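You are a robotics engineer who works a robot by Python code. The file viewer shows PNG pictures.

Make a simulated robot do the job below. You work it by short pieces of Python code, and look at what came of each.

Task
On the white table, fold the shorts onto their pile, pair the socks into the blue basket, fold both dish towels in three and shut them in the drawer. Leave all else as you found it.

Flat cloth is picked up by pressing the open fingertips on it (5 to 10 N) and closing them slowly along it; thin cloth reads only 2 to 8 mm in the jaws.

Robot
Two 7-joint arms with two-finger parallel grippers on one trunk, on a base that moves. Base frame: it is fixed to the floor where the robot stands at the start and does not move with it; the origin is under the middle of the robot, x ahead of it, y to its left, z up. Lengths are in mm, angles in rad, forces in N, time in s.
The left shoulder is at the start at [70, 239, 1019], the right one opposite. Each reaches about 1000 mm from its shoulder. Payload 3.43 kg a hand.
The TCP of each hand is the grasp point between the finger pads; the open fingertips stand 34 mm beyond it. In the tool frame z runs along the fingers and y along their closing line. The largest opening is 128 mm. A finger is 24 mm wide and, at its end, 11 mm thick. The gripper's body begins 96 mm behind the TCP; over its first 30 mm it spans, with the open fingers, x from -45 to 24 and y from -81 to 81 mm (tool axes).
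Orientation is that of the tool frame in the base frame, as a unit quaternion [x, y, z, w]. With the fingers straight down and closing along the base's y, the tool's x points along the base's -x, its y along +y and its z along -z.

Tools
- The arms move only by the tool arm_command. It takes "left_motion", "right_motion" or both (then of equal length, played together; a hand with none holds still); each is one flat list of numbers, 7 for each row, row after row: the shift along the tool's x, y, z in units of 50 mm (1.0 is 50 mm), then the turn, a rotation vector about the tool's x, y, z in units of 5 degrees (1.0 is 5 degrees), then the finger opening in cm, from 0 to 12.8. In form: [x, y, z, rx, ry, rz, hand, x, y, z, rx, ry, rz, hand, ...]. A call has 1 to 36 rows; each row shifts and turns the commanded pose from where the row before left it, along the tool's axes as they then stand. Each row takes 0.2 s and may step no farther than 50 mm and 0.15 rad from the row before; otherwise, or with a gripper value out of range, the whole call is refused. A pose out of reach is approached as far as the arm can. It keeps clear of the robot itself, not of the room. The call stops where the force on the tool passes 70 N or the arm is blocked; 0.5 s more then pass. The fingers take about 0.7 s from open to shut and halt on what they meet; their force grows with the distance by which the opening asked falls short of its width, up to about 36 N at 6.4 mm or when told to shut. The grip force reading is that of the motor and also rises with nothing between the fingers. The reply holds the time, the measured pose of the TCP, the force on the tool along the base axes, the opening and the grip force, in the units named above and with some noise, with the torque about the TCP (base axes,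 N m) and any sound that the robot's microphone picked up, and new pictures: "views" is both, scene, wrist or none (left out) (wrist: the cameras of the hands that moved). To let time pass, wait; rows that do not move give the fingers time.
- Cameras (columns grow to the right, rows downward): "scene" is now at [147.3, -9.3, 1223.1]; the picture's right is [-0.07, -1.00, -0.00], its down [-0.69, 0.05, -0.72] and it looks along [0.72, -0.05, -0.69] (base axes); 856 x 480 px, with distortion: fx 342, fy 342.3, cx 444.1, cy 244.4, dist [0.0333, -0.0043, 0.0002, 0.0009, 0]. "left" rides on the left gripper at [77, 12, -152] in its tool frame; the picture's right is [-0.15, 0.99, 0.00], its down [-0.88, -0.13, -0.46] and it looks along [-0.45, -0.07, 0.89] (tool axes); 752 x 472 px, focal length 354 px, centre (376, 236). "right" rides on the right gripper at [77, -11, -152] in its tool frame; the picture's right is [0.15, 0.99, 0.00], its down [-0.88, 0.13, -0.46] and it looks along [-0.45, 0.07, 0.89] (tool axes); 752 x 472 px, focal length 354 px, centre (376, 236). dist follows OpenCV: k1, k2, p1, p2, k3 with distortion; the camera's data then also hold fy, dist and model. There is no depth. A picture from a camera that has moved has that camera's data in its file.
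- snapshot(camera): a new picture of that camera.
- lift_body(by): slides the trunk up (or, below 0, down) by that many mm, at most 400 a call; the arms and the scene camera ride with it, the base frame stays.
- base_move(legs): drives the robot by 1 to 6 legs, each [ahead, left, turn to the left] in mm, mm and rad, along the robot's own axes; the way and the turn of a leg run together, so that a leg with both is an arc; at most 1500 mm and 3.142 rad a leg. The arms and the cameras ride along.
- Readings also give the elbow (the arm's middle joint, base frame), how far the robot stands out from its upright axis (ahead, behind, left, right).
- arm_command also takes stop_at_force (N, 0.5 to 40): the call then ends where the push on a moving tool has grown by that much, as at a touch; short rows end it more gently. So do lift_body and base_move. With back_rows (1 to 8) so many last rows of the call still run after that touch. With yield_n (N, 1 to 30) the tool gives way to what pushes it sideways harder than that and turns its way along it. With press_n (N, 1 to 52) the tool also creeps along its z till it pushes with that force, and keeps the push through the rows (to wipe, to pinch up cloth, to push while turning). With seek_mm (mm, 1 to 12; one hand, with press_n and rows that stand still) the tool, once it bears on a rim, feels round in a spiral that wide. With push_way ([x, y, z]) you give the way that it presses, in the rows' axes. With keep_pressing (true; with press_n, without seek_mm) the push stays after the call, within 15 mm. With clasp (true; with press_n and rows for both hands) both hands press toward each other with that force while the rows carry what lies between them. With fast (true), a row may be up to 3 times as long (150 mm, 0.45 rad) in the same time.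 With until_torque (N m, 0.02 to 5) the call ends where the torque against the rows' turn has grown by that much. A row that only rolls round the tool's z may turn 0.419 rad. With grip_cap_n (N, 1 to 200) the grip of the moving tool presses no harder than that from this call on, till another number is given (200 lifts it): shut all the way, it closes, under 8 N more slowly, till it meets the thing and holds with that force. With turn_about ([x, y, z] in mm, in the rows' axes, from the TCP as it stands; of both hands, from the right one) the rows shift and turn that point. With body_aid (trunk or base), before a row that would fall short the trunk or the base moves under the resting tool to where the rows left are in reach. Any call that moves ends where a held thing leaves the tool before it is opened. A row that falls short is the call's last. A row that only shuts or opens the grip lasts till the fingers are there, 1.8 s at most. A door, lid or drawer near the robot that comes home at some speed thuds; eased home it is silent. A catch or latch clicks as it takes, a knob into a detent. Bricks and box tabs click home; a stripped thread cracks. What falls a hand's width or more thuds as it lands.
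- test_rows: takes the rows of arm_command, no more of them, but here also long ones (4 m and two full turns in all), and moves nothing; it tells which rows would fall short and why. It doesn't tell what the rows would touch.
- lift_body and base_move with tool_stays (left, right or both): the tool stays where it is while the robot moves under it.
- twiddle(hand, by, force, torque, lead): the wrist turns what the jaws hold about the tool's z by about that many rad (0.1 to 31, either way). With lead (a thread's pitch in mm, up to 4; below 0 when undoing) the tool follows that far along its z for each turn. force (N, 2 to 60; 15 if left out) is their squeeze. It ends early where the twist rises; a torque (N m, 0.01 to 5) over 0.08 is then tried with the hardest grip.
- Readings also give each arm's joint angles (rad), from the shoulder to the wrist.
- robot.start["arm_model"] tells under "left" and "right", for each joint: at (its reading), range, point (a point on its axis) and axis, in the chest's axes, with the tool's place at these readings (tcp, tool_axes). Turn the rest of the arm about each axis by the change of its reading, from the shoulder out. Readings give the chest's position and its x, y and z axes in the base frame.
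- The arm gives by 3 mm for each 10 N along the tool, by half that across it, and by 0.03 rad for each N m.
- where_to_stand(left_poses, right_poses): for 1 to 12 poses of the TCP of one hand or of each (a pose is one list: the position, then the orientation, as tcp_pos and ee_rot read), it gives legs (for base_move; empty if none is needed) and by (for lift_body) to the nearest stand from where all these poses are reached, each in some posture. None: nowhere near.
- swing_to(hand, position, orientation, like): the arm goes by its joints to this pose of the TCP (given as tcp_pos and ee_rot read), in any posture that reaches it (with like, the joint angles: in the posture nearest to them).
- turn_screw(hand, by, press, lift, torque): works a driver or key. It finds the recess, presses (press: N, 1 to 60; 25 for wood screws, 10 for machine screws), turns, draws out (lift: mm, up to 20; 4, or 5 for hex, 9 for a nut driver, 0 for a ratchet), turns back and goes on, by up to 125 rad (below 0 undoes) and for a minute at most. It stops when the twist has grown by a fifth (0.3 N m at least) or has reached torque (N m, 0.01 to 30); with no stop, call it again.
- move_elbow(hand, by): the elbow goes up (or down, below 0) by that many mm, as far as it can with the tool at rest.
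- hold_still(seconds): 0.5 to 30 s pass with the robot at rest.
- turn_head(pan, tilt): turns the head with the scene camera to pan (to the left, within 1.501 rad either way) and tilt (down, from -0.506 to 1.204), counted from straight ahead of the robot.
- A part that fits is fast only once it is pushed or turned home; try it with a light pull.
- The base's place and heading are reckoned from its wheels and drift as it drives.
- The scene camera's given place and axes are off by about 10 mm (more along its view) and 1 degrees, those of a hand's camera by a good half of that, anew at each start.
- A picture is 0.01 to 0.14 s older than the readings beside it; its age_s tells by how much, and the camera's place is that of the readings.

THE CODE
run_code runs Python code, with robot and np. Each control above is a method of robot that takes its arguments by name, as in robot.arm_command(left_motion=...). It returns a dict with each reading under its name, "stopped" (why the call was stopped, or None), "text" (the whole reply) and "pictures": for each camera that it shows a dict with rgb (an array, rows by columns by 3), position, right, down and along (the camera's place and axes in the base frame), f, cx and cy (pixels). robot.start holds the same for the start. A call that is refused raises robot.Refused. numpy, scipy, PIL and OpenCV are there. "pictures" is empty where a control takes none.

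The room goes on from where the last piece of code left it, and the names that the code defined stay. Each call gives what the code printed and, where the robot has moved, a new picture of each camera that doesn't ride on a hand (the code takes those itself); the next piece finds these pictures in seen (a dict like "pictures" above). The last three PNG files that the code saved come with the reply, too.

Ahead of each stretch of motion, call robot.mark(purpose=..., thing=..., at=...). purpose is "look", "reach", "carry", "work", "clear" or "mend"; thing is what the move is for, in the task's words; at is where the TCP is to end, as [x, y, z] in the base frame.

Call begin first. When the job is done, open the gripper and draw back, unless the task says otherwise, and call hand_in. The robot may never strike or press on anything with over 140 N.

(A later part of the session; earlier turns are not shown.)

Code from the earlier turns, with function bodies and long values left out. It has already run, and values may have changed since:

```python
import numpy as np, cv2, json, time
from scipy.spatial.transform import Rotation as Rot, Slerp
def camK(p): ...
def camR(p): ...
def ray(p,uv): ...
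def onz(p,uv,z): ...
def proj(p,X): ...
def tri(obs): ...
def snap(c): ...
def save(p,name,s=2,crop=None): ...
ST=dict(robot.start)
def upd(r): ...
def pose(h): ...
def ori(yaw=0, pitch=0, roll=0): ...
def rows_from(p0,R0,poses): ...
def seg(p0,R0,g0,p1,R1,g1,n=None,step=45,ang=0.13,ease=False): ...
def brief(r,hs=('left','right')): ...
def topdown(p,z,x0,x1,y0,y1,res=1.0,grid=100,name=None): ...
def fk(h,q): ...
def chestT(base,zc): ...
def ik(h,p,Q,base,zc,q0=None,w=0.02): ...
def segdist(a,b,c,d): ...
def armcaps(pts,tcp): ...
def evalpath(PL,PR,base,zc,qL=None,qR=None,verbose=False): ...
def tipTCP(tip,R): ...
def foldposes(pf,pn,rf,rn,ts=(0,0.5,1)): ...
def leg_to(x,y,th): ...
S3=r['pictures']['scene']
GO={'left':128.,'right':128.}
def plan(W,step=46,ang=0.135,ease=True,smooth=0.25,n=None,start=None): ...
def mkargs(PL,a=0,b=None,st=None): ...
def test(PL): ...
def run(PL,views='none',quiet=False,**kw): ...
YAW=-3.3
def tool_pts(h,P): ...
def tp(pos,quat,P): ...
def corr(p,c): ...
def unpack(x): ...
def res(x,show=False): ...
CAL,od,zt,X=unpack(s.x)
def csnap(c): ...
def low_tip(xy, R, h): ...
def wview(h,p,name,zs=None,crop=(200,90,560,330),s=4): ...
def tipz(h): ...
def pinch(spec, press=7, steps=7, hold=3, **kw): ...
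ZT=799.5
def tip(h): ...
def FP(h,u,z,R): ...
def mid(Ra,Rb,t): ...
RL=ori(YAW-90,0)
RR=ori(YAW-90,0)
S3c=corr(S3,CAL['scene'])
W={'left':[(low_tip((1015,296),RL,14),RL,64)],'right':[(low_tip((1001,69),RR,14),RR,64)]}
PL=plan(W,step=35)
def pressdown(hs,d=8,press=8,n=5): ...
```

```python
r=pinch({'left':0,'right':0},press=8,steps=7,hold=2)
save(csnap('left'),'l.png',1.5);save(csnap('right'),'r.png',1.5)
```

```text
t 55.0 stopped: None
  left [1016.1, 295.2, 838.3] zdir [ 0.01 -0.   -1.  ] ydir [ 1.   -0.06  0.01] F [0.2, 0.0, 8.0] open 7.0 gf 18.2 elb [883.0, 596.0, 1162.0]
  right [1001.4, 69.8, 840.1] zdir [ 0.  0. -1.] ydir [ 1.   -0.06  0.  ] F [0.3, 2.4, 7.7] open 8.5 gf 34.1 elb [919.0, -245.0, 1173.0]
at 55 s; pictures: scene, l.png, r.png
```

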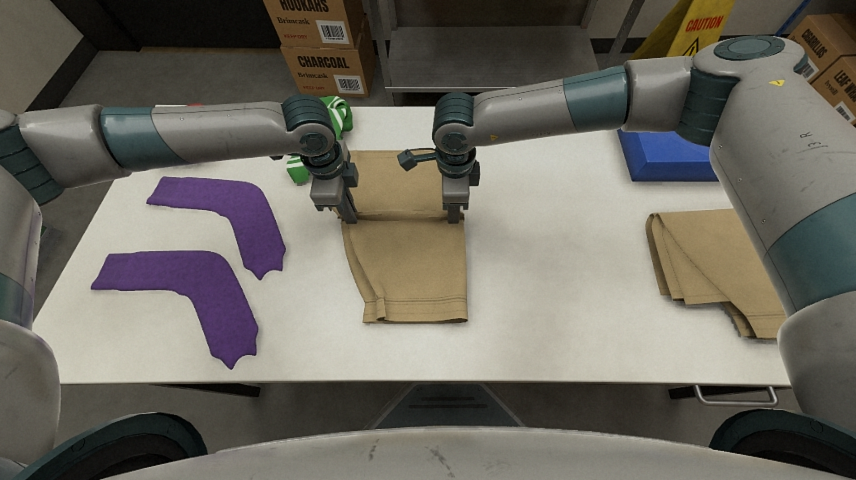

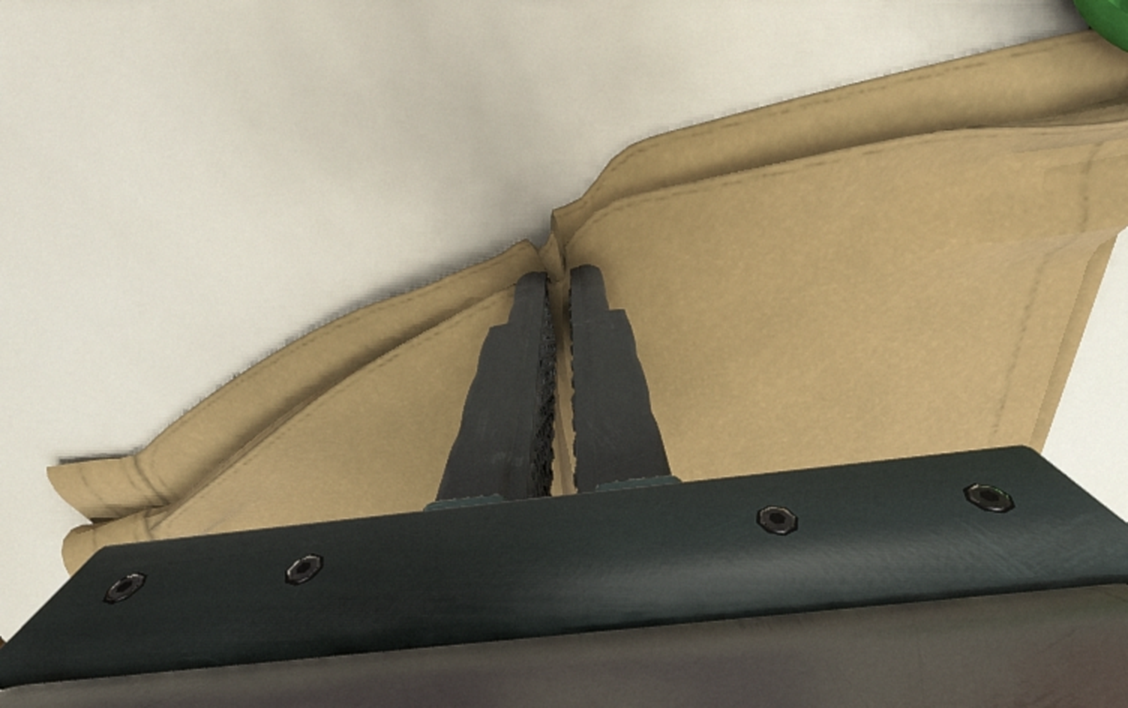

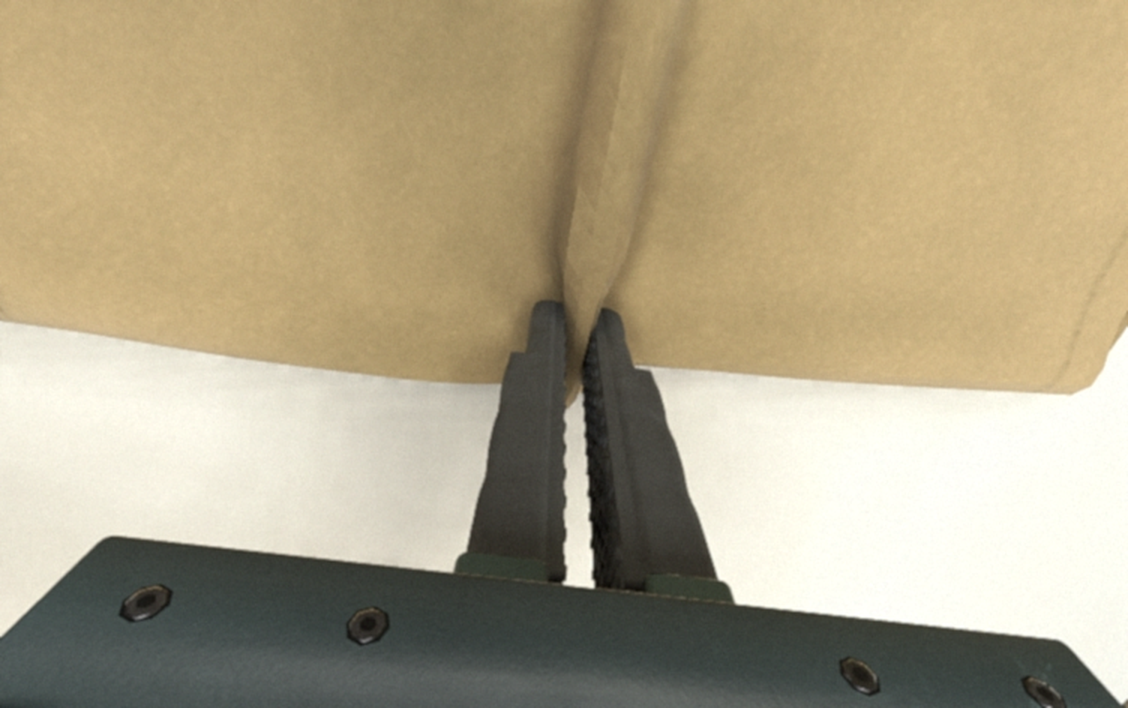

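```python
robot.mark(purpose='carry',thing='shorts',at=[925,-402,865])
pl_,_=pose('left');pr_,_=pose('right')
W={'left':[(pl_+[-10,0,70],RL,0)],'right':[(pr_+[-10,0,68],RR,0)]}
r=run(plan(W,step=25))
save(csnap('left'),'l.png',1.5);save(csnap('right'),'r.png',1.5)
```

```text
t 56.4 stopped: None
  left [1005.6, 295.6, 905.0] zdir [-0.01  0.01 -1.  ] ydir [ 1.   -0.06 -0.01] F [-0.3, -1.8, -1.6] open 7.0 gf 17.1 elb [884.0, 607.0, 1194.0]
  right [990.8, 69.1, 903.6] zdir [-0.  0. -1.] ydir [ 1.   -0.06 -0.  ] F [-0.1, 2.3, -1.1] open 7.0 gf 29.1 elb [922.0, -257.0, 1210.0]
at 56 s; pictures: scene, l.png, r.png
```

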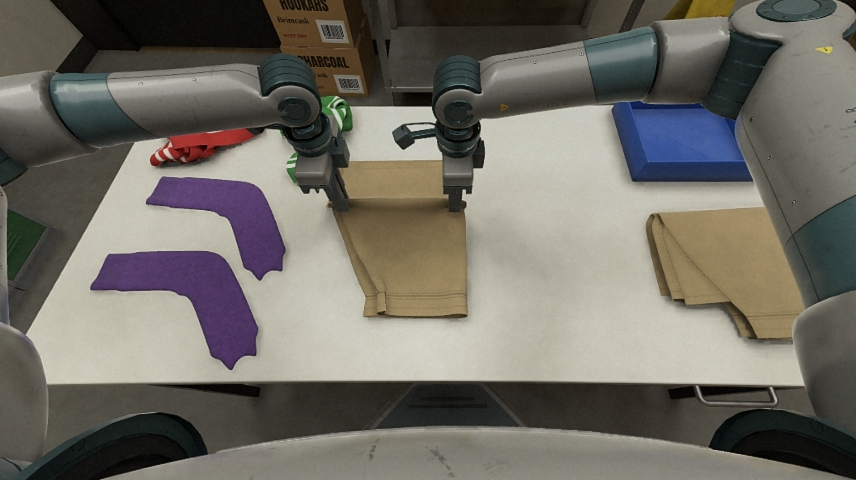

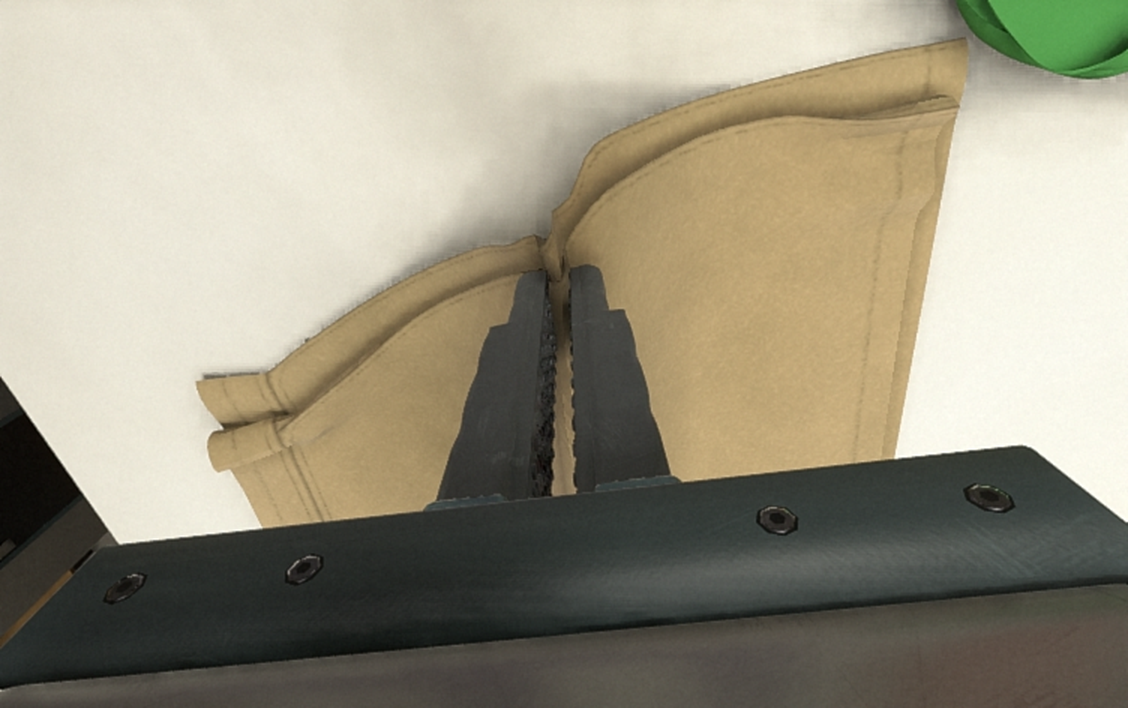

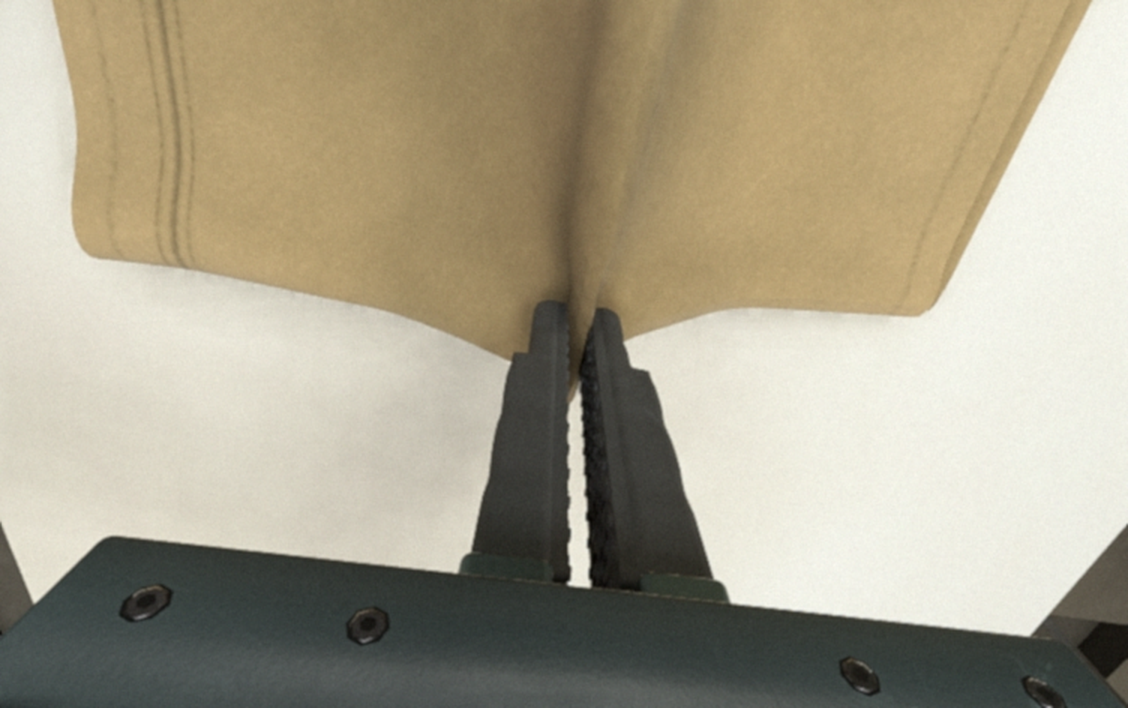

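```python
def bpt(fw,lf,z):
    bx,by,bt=ST['robot x, y, heading'];c,s=np.cos(bt),np.sin(bt)
    return np.array([bx+c*fw-s*lf,by+s*fw+c*lf,z])
pl_,_=pose('left');pr_,_=pose('right')
W={'left':[(pl_+[-70,0,120],RL,0),(bpt(370,130,1118),RL,0)],'right':[(pr_+[-70,0,120],RR,0),(bpt(370,-95.5,1118),RR,0)]}
PL=plan(W,step=35)
if test(PL):
    r=run(PL)
    save(csnap('left'),'l.png',1.5);save(csnap('right'),'r.png',1.5)
```

```text
test(10 rows): every row is in reach
t 59.0 stopped: None
  left [839.2, 225.0, 1117.4] zdir [ 0.  0. -1.] ydir [ 1.   -0.06 -0.  ] F [-0.1, -0.1, -1.5] open 7.0 gf 16.7 elb [922.0, 550.0, 1327.0]
  right [826.0, -0.7, 1117.9] zdir [-0.  0. -1.] ydir [ 1.   -0.06 -0.  ] F [0.7, 1.2, -1.4] open 7.0 gf 28.8 elb [883.0, -333.0, 1356.0]
at 61 s; pictures: scene, l.png, r.png
```

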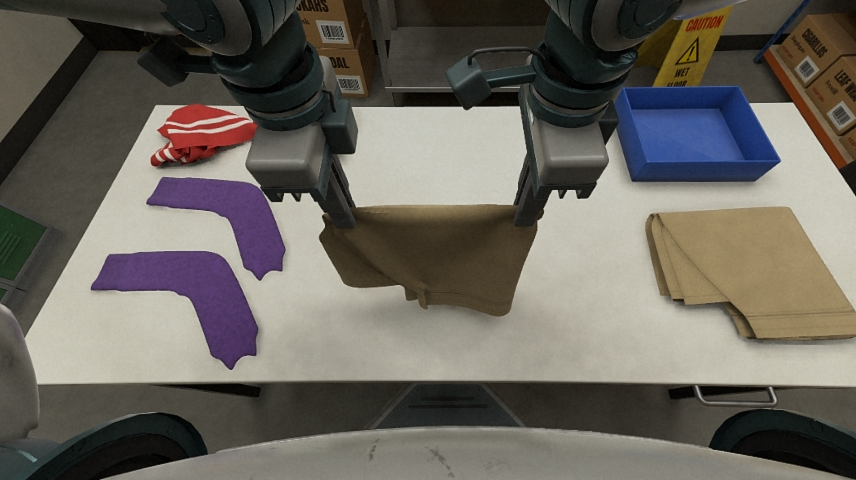

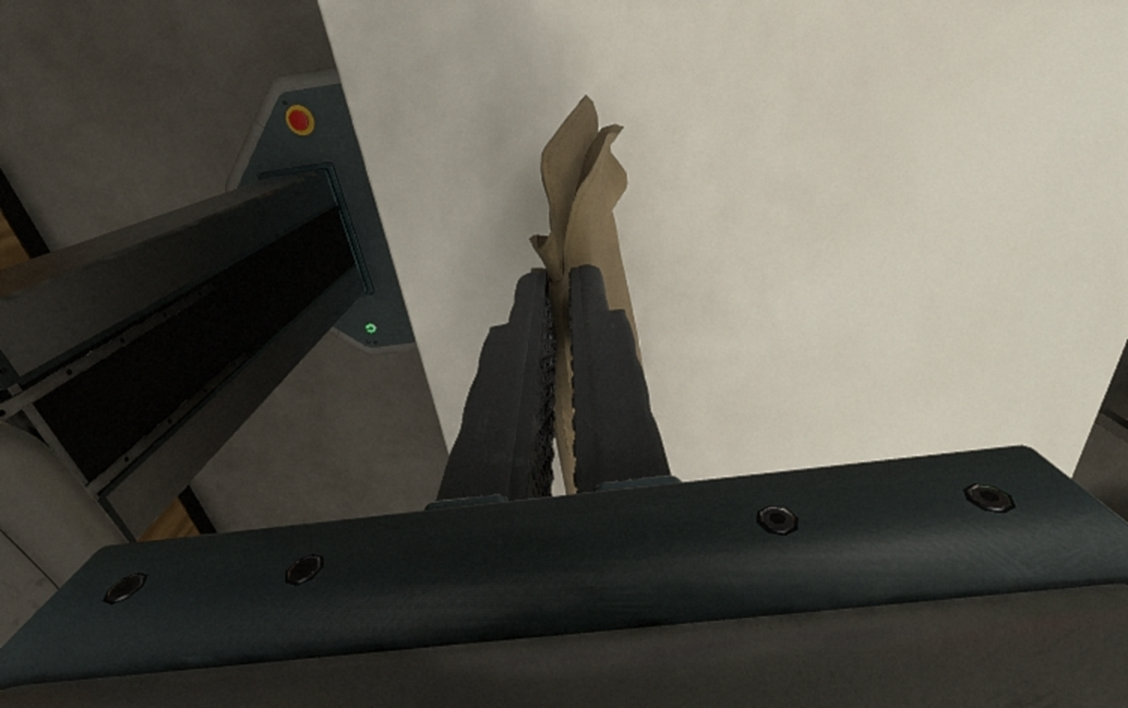

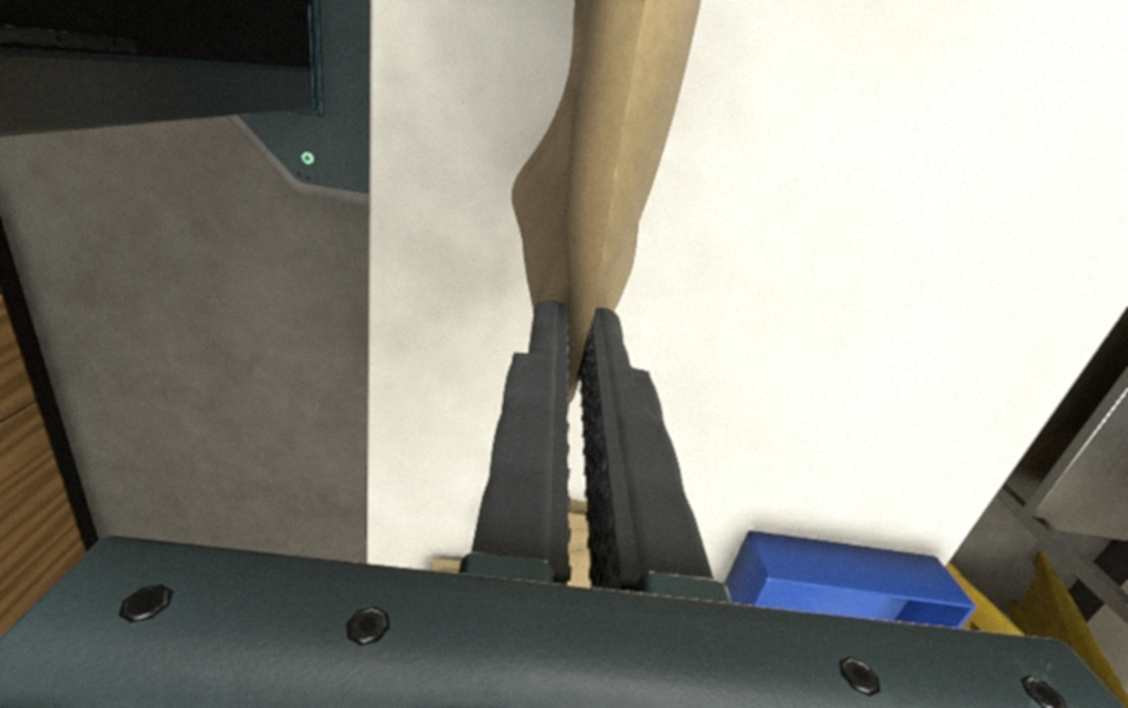

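```python
def drive(x,y,th,k=0.95,**kw):
    l=leg_to(x,y,th);l[0]*=k;l[1]*=k
    r=upd(robot.base_move(legs=[l],**kw));brief(r);print(ST['robot x, y, heading'],ST['chest position']);return r
r=drive(335,-522,-0.025)
S8=csnap('scene');save(S8,'s.png')
save(csnap('left'),'l.png',1.5);save(csnap('right'),'r.png',1.5)
```

```text
t 67.3 stopped: None
  left [715.7, -377.6, 1117.5] zdir [ 0.  0. -1.] ydir [ 1.   -0.02  0.  ] F [0.4, -0.2, -1.7] open 7.0 gf 17.0 elb [785.0, -48.0, 1327.0]
  right [711.9, -603.5, 1118.0] zdir [-0. -0. -1.] ydir [ 1.   -0.02 -0.  ] F [0.2, 0.9, -1.7] open 7.0 gf 29.1 elb [783.0, -932.0, 1356.0]
[345.5, -503.4, -0.016] [347.9, -501.8, 1267.1]
at 68 s; pictures: scene, s.png, l.png, r.png
```

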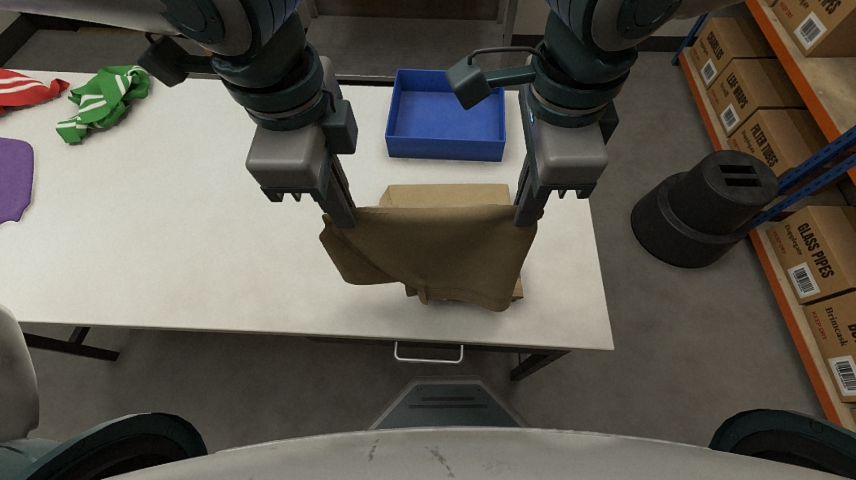

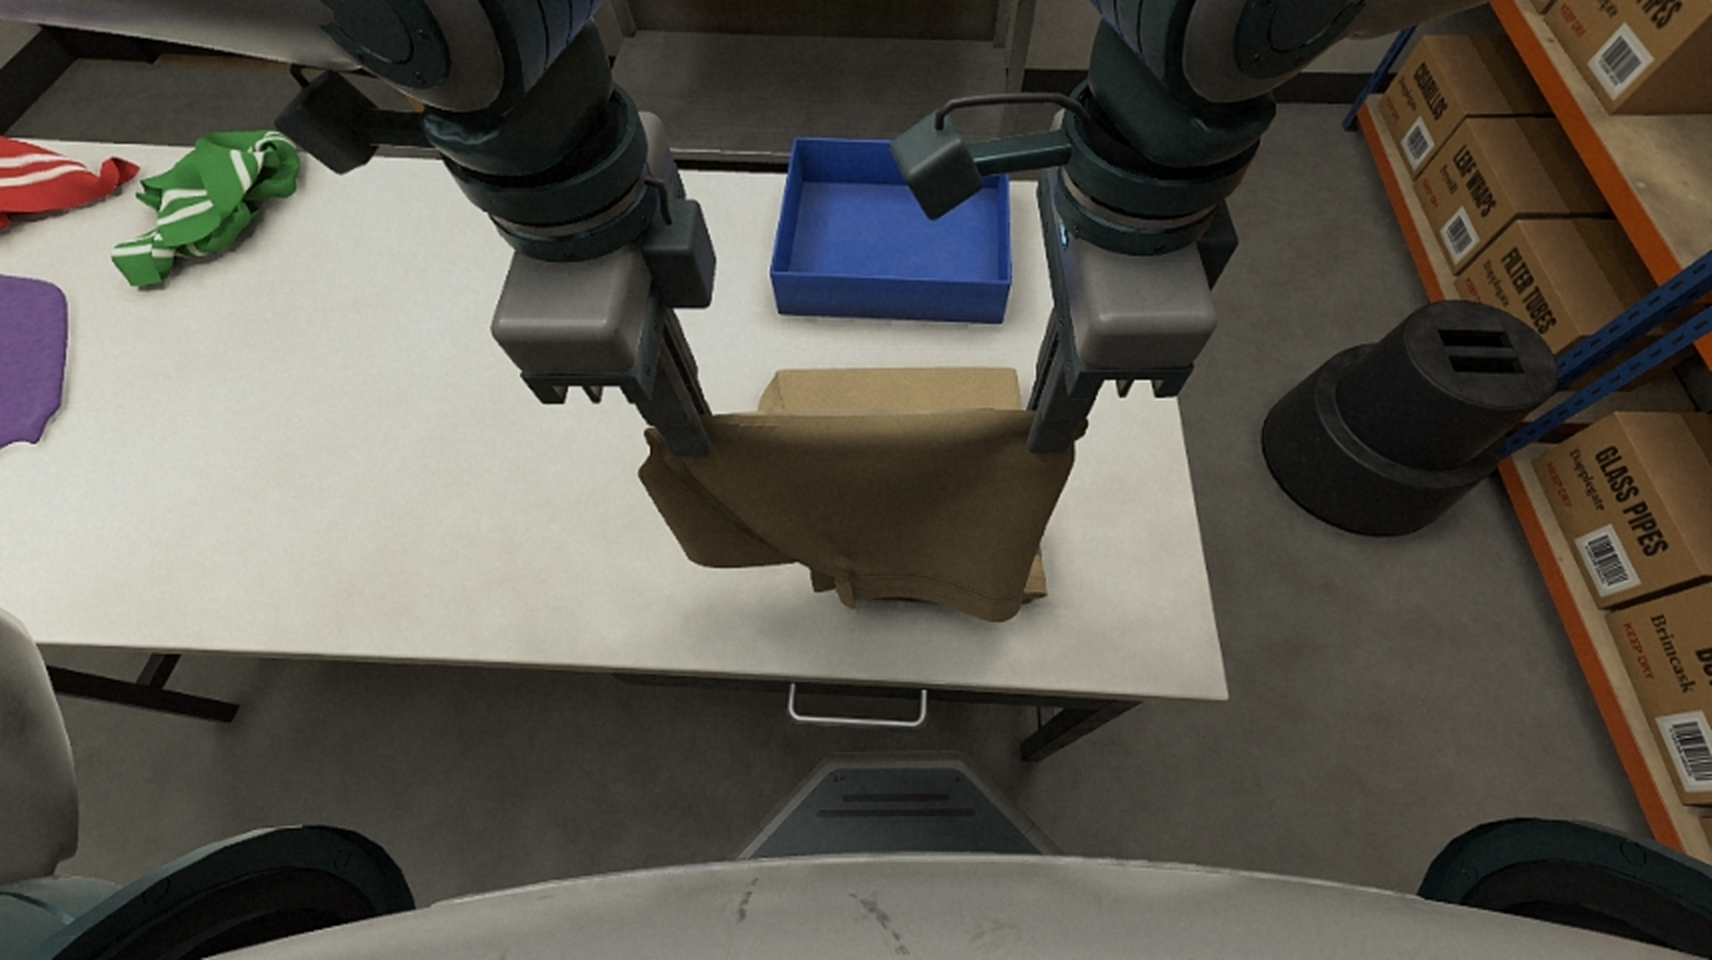

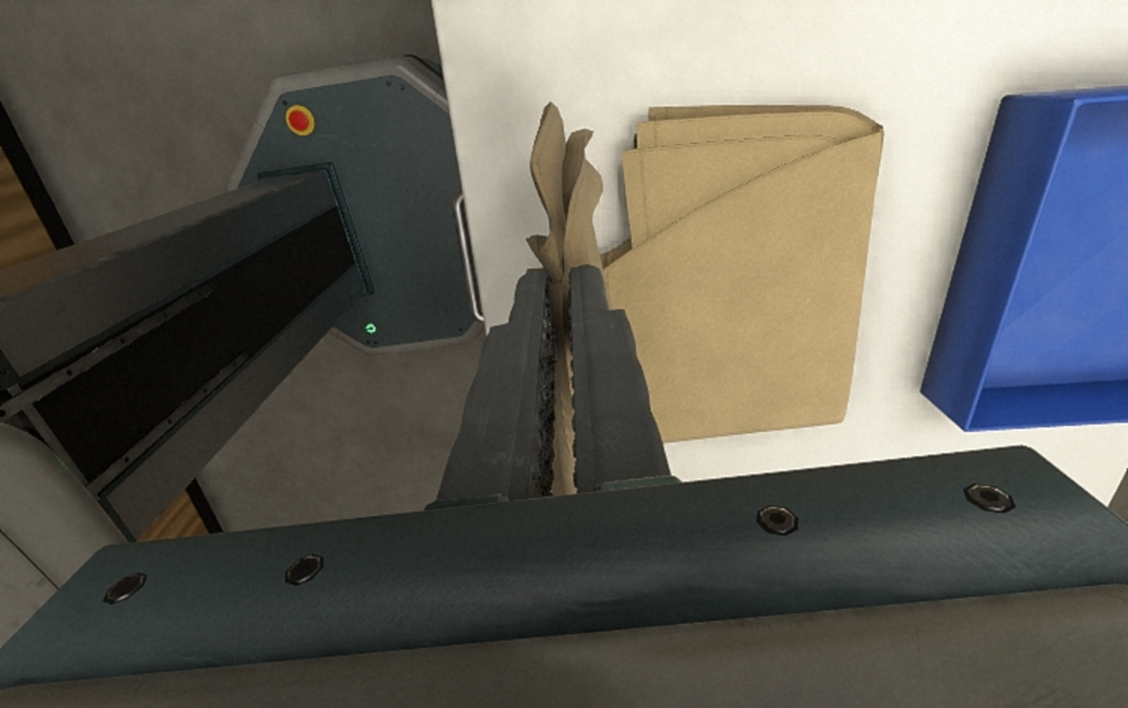

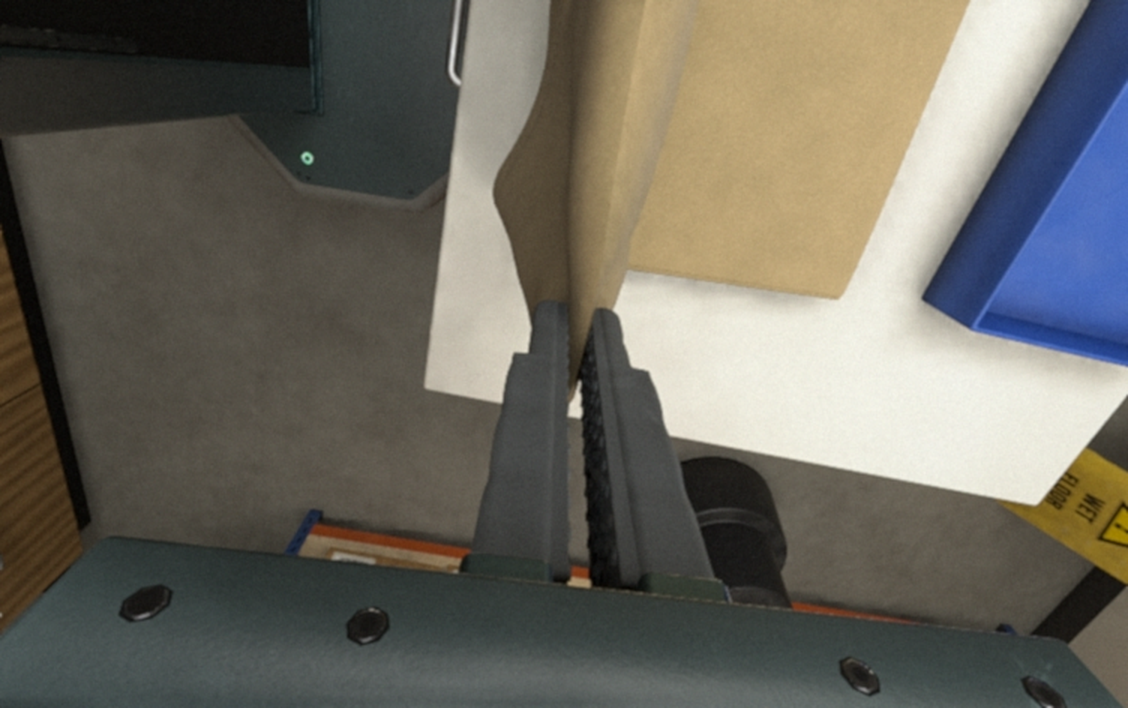

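```python
L4=csnap('left');R4=csnap('right')
print('far right',tri([(S8,(1017/2,369/2)),(L4,(843/1.5,421/1.5)),(R4,(837/1.5,298/1.5))]))
print('far left',tri([(S8,(777/2,371/2)),(L4,(882/1.5,129/1.5))]))
print('near right',onz(S8,(1047/2,594/2),820))
print('hem top',onz(L4,(624/1.5,151/1.5),820))
print('basket',tri([(S8,(1003/2,323/2)),(L4,(921/1.5,391/1.5)),(R4,(923/1.5,298/1.5))]),tri([(S8,(1011/2,283/2)),(L4,(965/1.5,430/1.5)),(R4,(975/1.5,330/1.5))]))
print('waist corner hanging',tri([(S8,(1012/2,617/2)),(R4,(494/1.5,190/1.5))]))
print('hem corner hanging',tri([(S8,(697/2,563/2)),(L4,(551/1.5,102/1.5))]))
print('table corner',onz(S8,(1227/2,698/2),799.5))
```

```text
far right (array([ 953.4, -654.1,  826.7]), array([2.2, 0.6, 2.4]))
far left (array([ 963.8, -381.6,  823.2]), array([0.6, 0.6]))
near right [ 690.61819591 -654.64201935  820.        ]
hem top [ 765.63344392 -365.45282646  820.        ]
basket (array([1046.5, -651.8,  797.8]), array([2.3, 0.9, 1.5])) (array([1047.3, -652.1,  865.6]), array([0.9, 1.2, 0.7]))
waist corner hanging (array([ 654.5, -602.9,  866.5]), array([6.4, 6.4]))
hem corner hanging (array([ 717.1, -321.8,  856.4]), array([2.1, 2.1]))
table corner [ 593.60988673 -810.56985248  799.5       ]
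at 68 s; pictures: none, as the robot has not moved
```

```python
def tilty(R,a): return Rot.from_euler('y',a,degrees=True)*R
R0_=ori(-91.3,0)
pts=[(712,232,0),(762,192,6),(830,125,14),(890,62,24),(932,21,30)]
W={'left':[],'right':[]}
for x,z,a in pts:
    R=tilty(R0_,a)
    W['right'].append((tipTCP([x,-632,824+z],R),R,0));W['left'].append((tipTCP([x+5,-406.5,824+z],R),R,0))
PL=plan(W,step=26,smooth=0.15)
if test(PL):
    r=run(PL)
    save(csnap('left'),'l.png',1.5);save(csnap('right'),'r.png',1.5)
    S9=csnap('scene');topdown(S9,832,620,1100,-750,-250,0.5,grid=50,name='td.png')
```

```text
test(15 rows): every row is in reach
t 71.8 stopped: None
  left [953.6, -406.4, 877.0] zdir [-0.51 -0.   -0.86] ydir [ 0.86 -0.02 -0.51] F [-1.4, -1.4, 5.9] open 6.7 gf 16.6 elb [826.0, -183.0, 1158.0]
  right [948.6, -630.4, 877.2] zdir [-0.5   0.01 -0.87] ydir [ 0.87 -0.02 -0.5 ] F [0.2, 1.0, 4.5] open 7.0 gf 29.2 elb [815.0, -844.0, 1172.0]
at 72 s; pictures: scene, l.png, r.png, td.png
```

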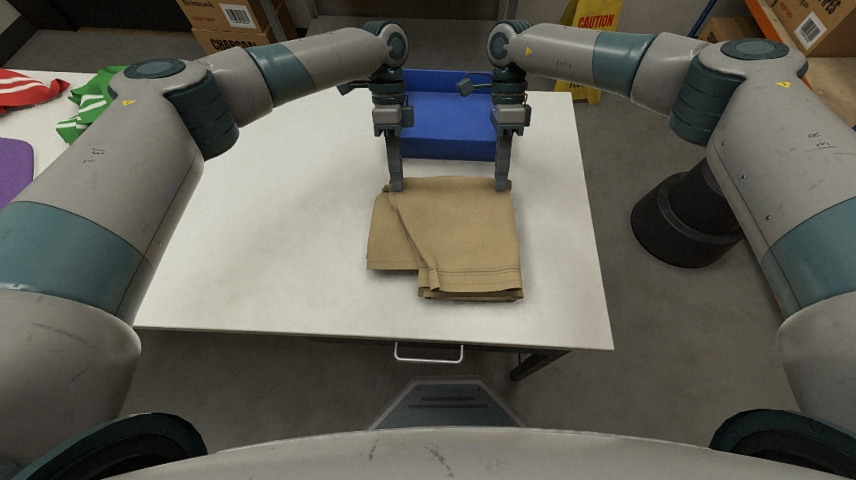

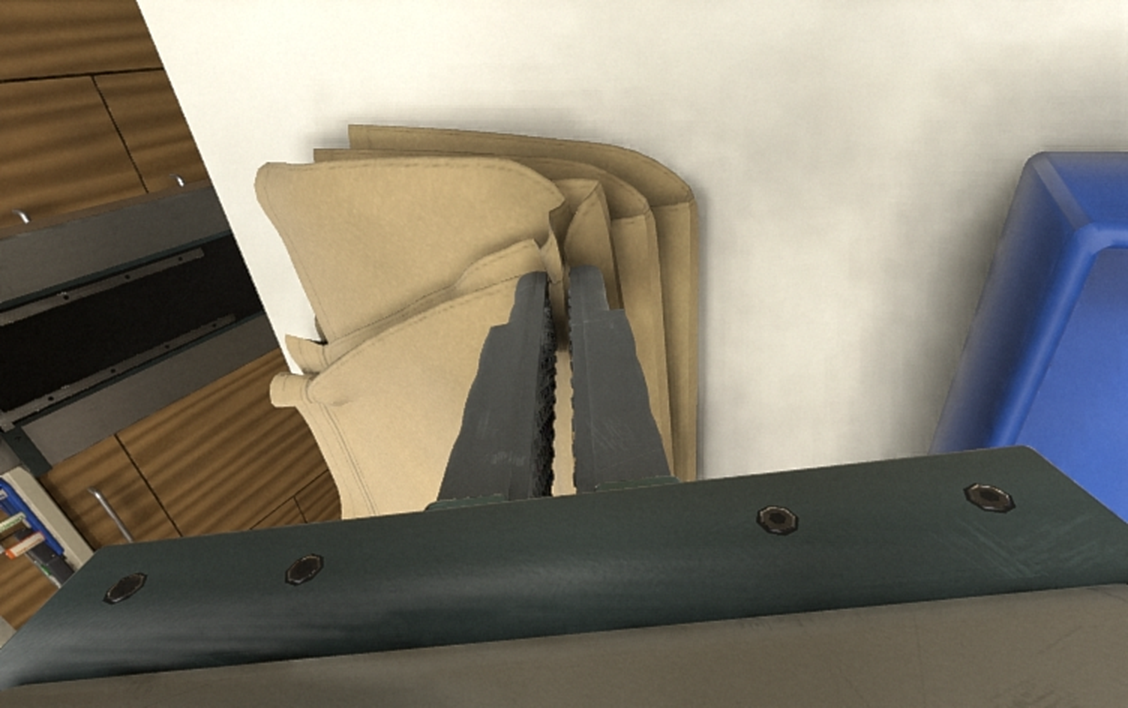

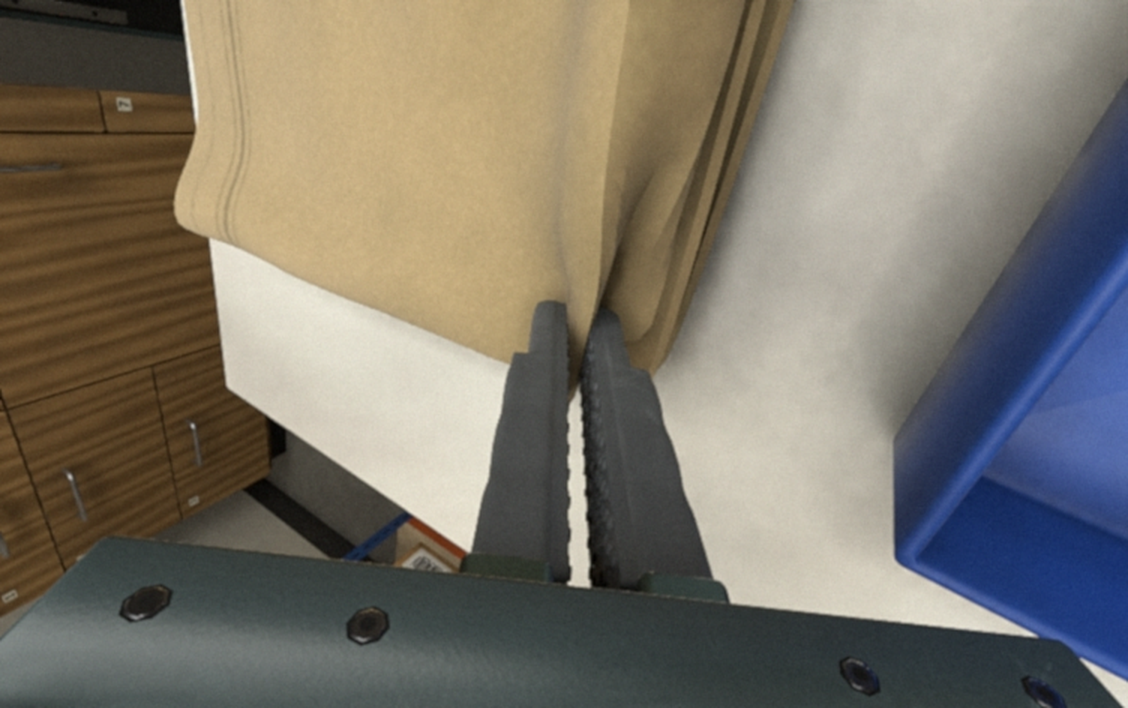

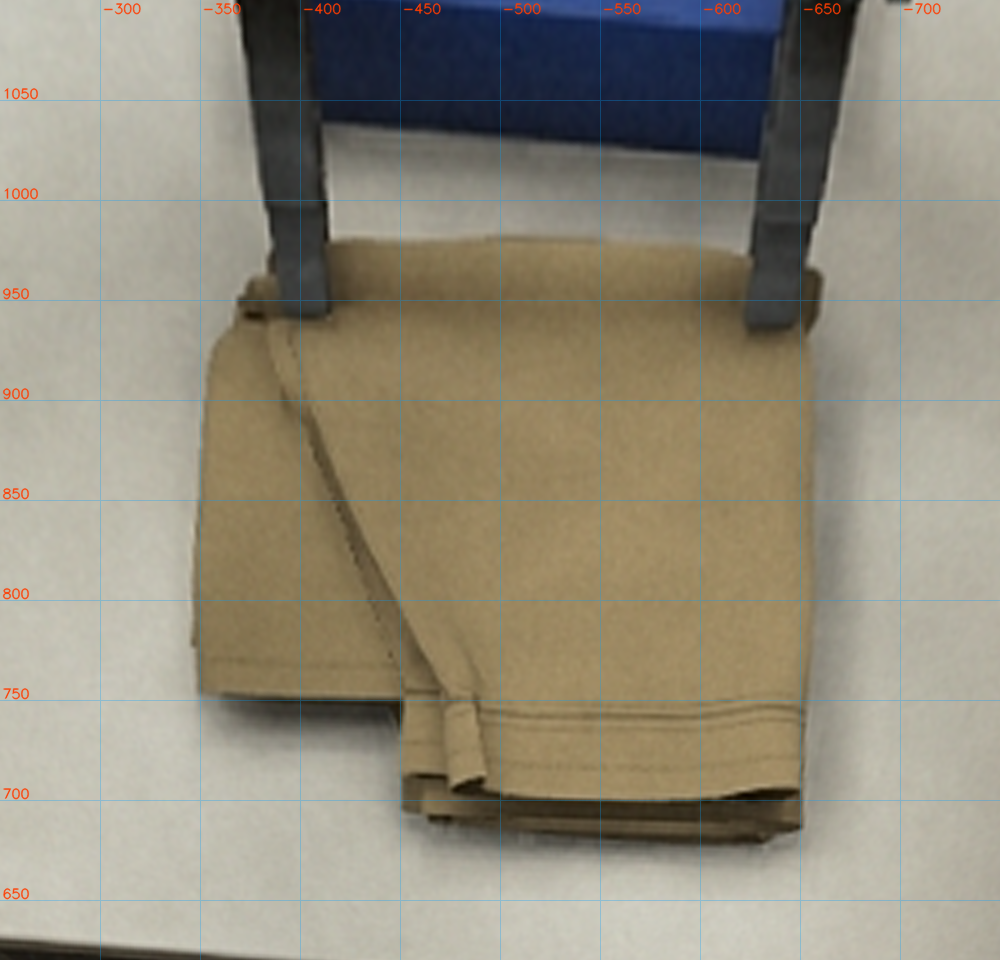

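```python
robot.mark(purpose='clear',thing='shorts',at=[990,-406,1000])
PL={}
for h in ('left','right'):
    p,R=pose(h);z=R.apply([0,0,1])
    L=[(p+[1,0,7],R,14),(p+[2,0,12],R,26),(p+[2,0,13]-z*4,R,28)]
    L+=seg(*L[-1],p+[2,0,13]-z*55,R,28,n=2)
    L+=seg(*L[-1],p+[25,0,140],mid(R,R0_,0.5),40,n=3)
    PL[h]=L
if test(PL):
    r=run(PL)
    save(csnap('left'),'l.png',1.5);save(csnap('right'),'r.png',1.5)
    S9=csnap('scene');topdown(S9,832,620,1100,-750,-250,0.5,grid=50,name='td.png')
```

```text
test(8 rows): every row is in reach
t 73.9 stopped: None
  left [978.0, -406.6, 1014.5] zdir [-0.25  0.   -0.97] ydir [ 0.97 -0.02 -0.25] F [0.2, 0.0, -0.7] open 40.0 gf 0.1 elb [828.0, -137.0, 1246.0]
  right [974.4, -630.2, 1014.1] zdir [-0.26 -0.   -0.97] ydir [ 0.97 -0.02 -0.26] F [0.9, -0.7, -0.9] open 40.0 gf 0.1 elb [812.0, -889.0, 1263.0]
at 74 s; pictures: scene, l.png, r.png, td.png
```

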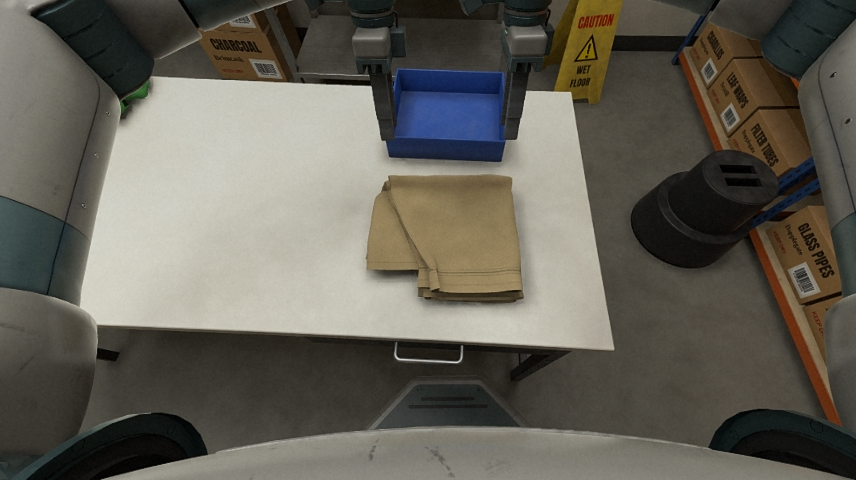

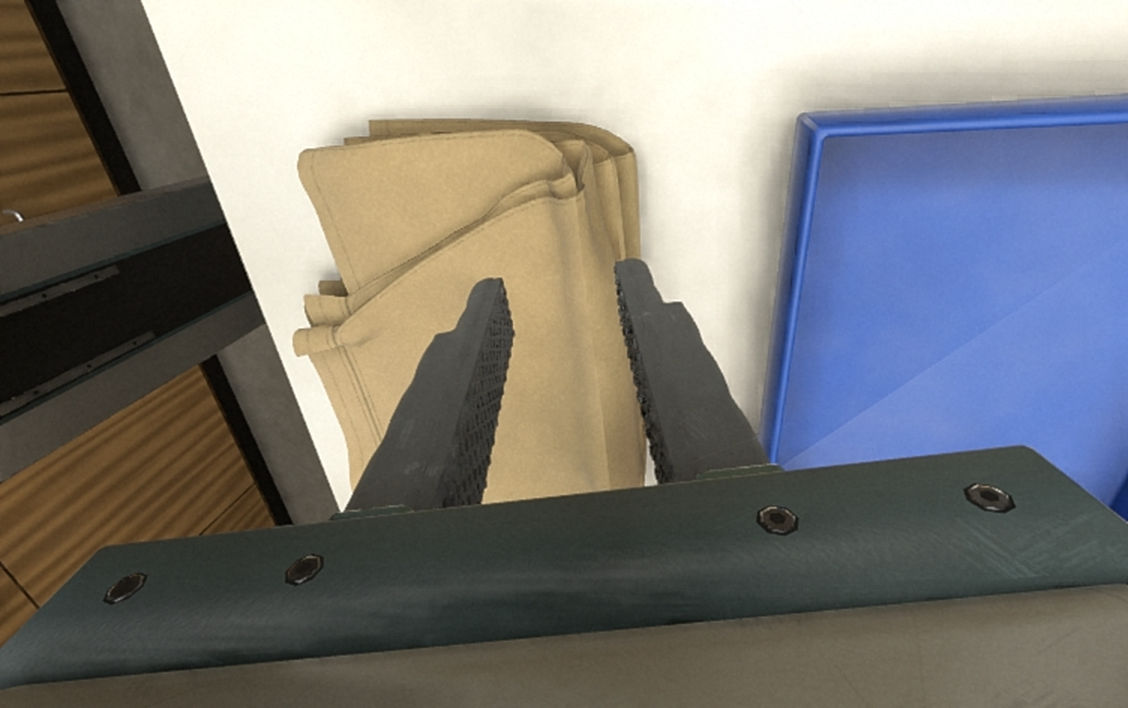

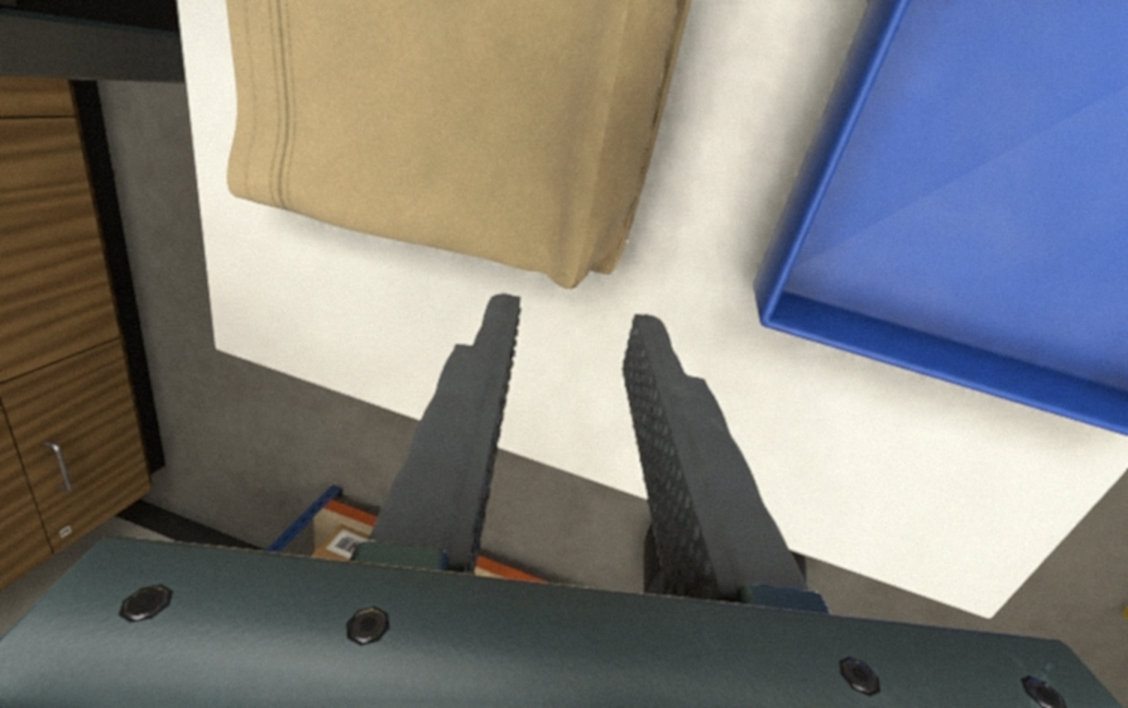

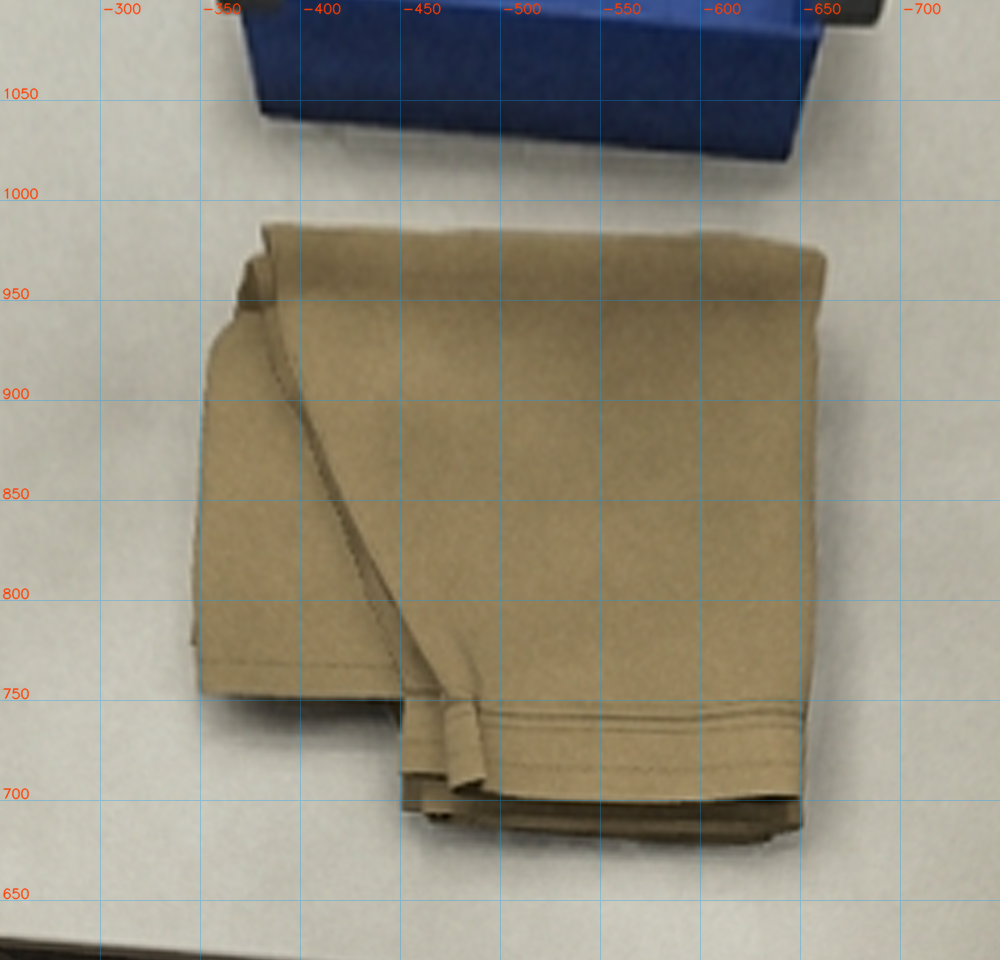

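```python
L4=csnap('left');R4=csnap('right')
save(L4,'l.png',5,(300,60,480,260));save(R4,'r.png',5,(300,60,480,230));save(S9,'s.png',7,(350,160,540,310))
print('ridge right',tri([(S9,(512,177)),(R4,(571/1.5,287/1.5))]))
print('ridge left',tri([(S9,(388.5,176)),(L4,(583/1.5,186/1.5))]))
print('waist right',tri([(S9,(521.5,289)),(R4,(231/1.5,190/1.5))]))
print('hem left',tri([(S9,(367.5,269)),(L4,(299/1.5,155/1.5))]))
print('curl',tri([(S9,(434,291)),(L4,(294/1.5,340/1.5))]))
```

```text
ridge right (array([ 939.6, -652.3,  873.5]), array([1., 1.]))
ridge left (array([ 954.3, -388.5,  869.3]), array([0.8, 0.8]))
waist right (array([ 694.8, -642.8,  855.5]), array([1.4, 1.4]))
hem left (array([ 753.2, -351.8,  834.4]), array([0.2, 0.2]))
curl (array([ 697.6, -482.5,  850.4]), array([0.2, 0.2]))
at 74 s; pictures: l.png, r.png, s.png
```

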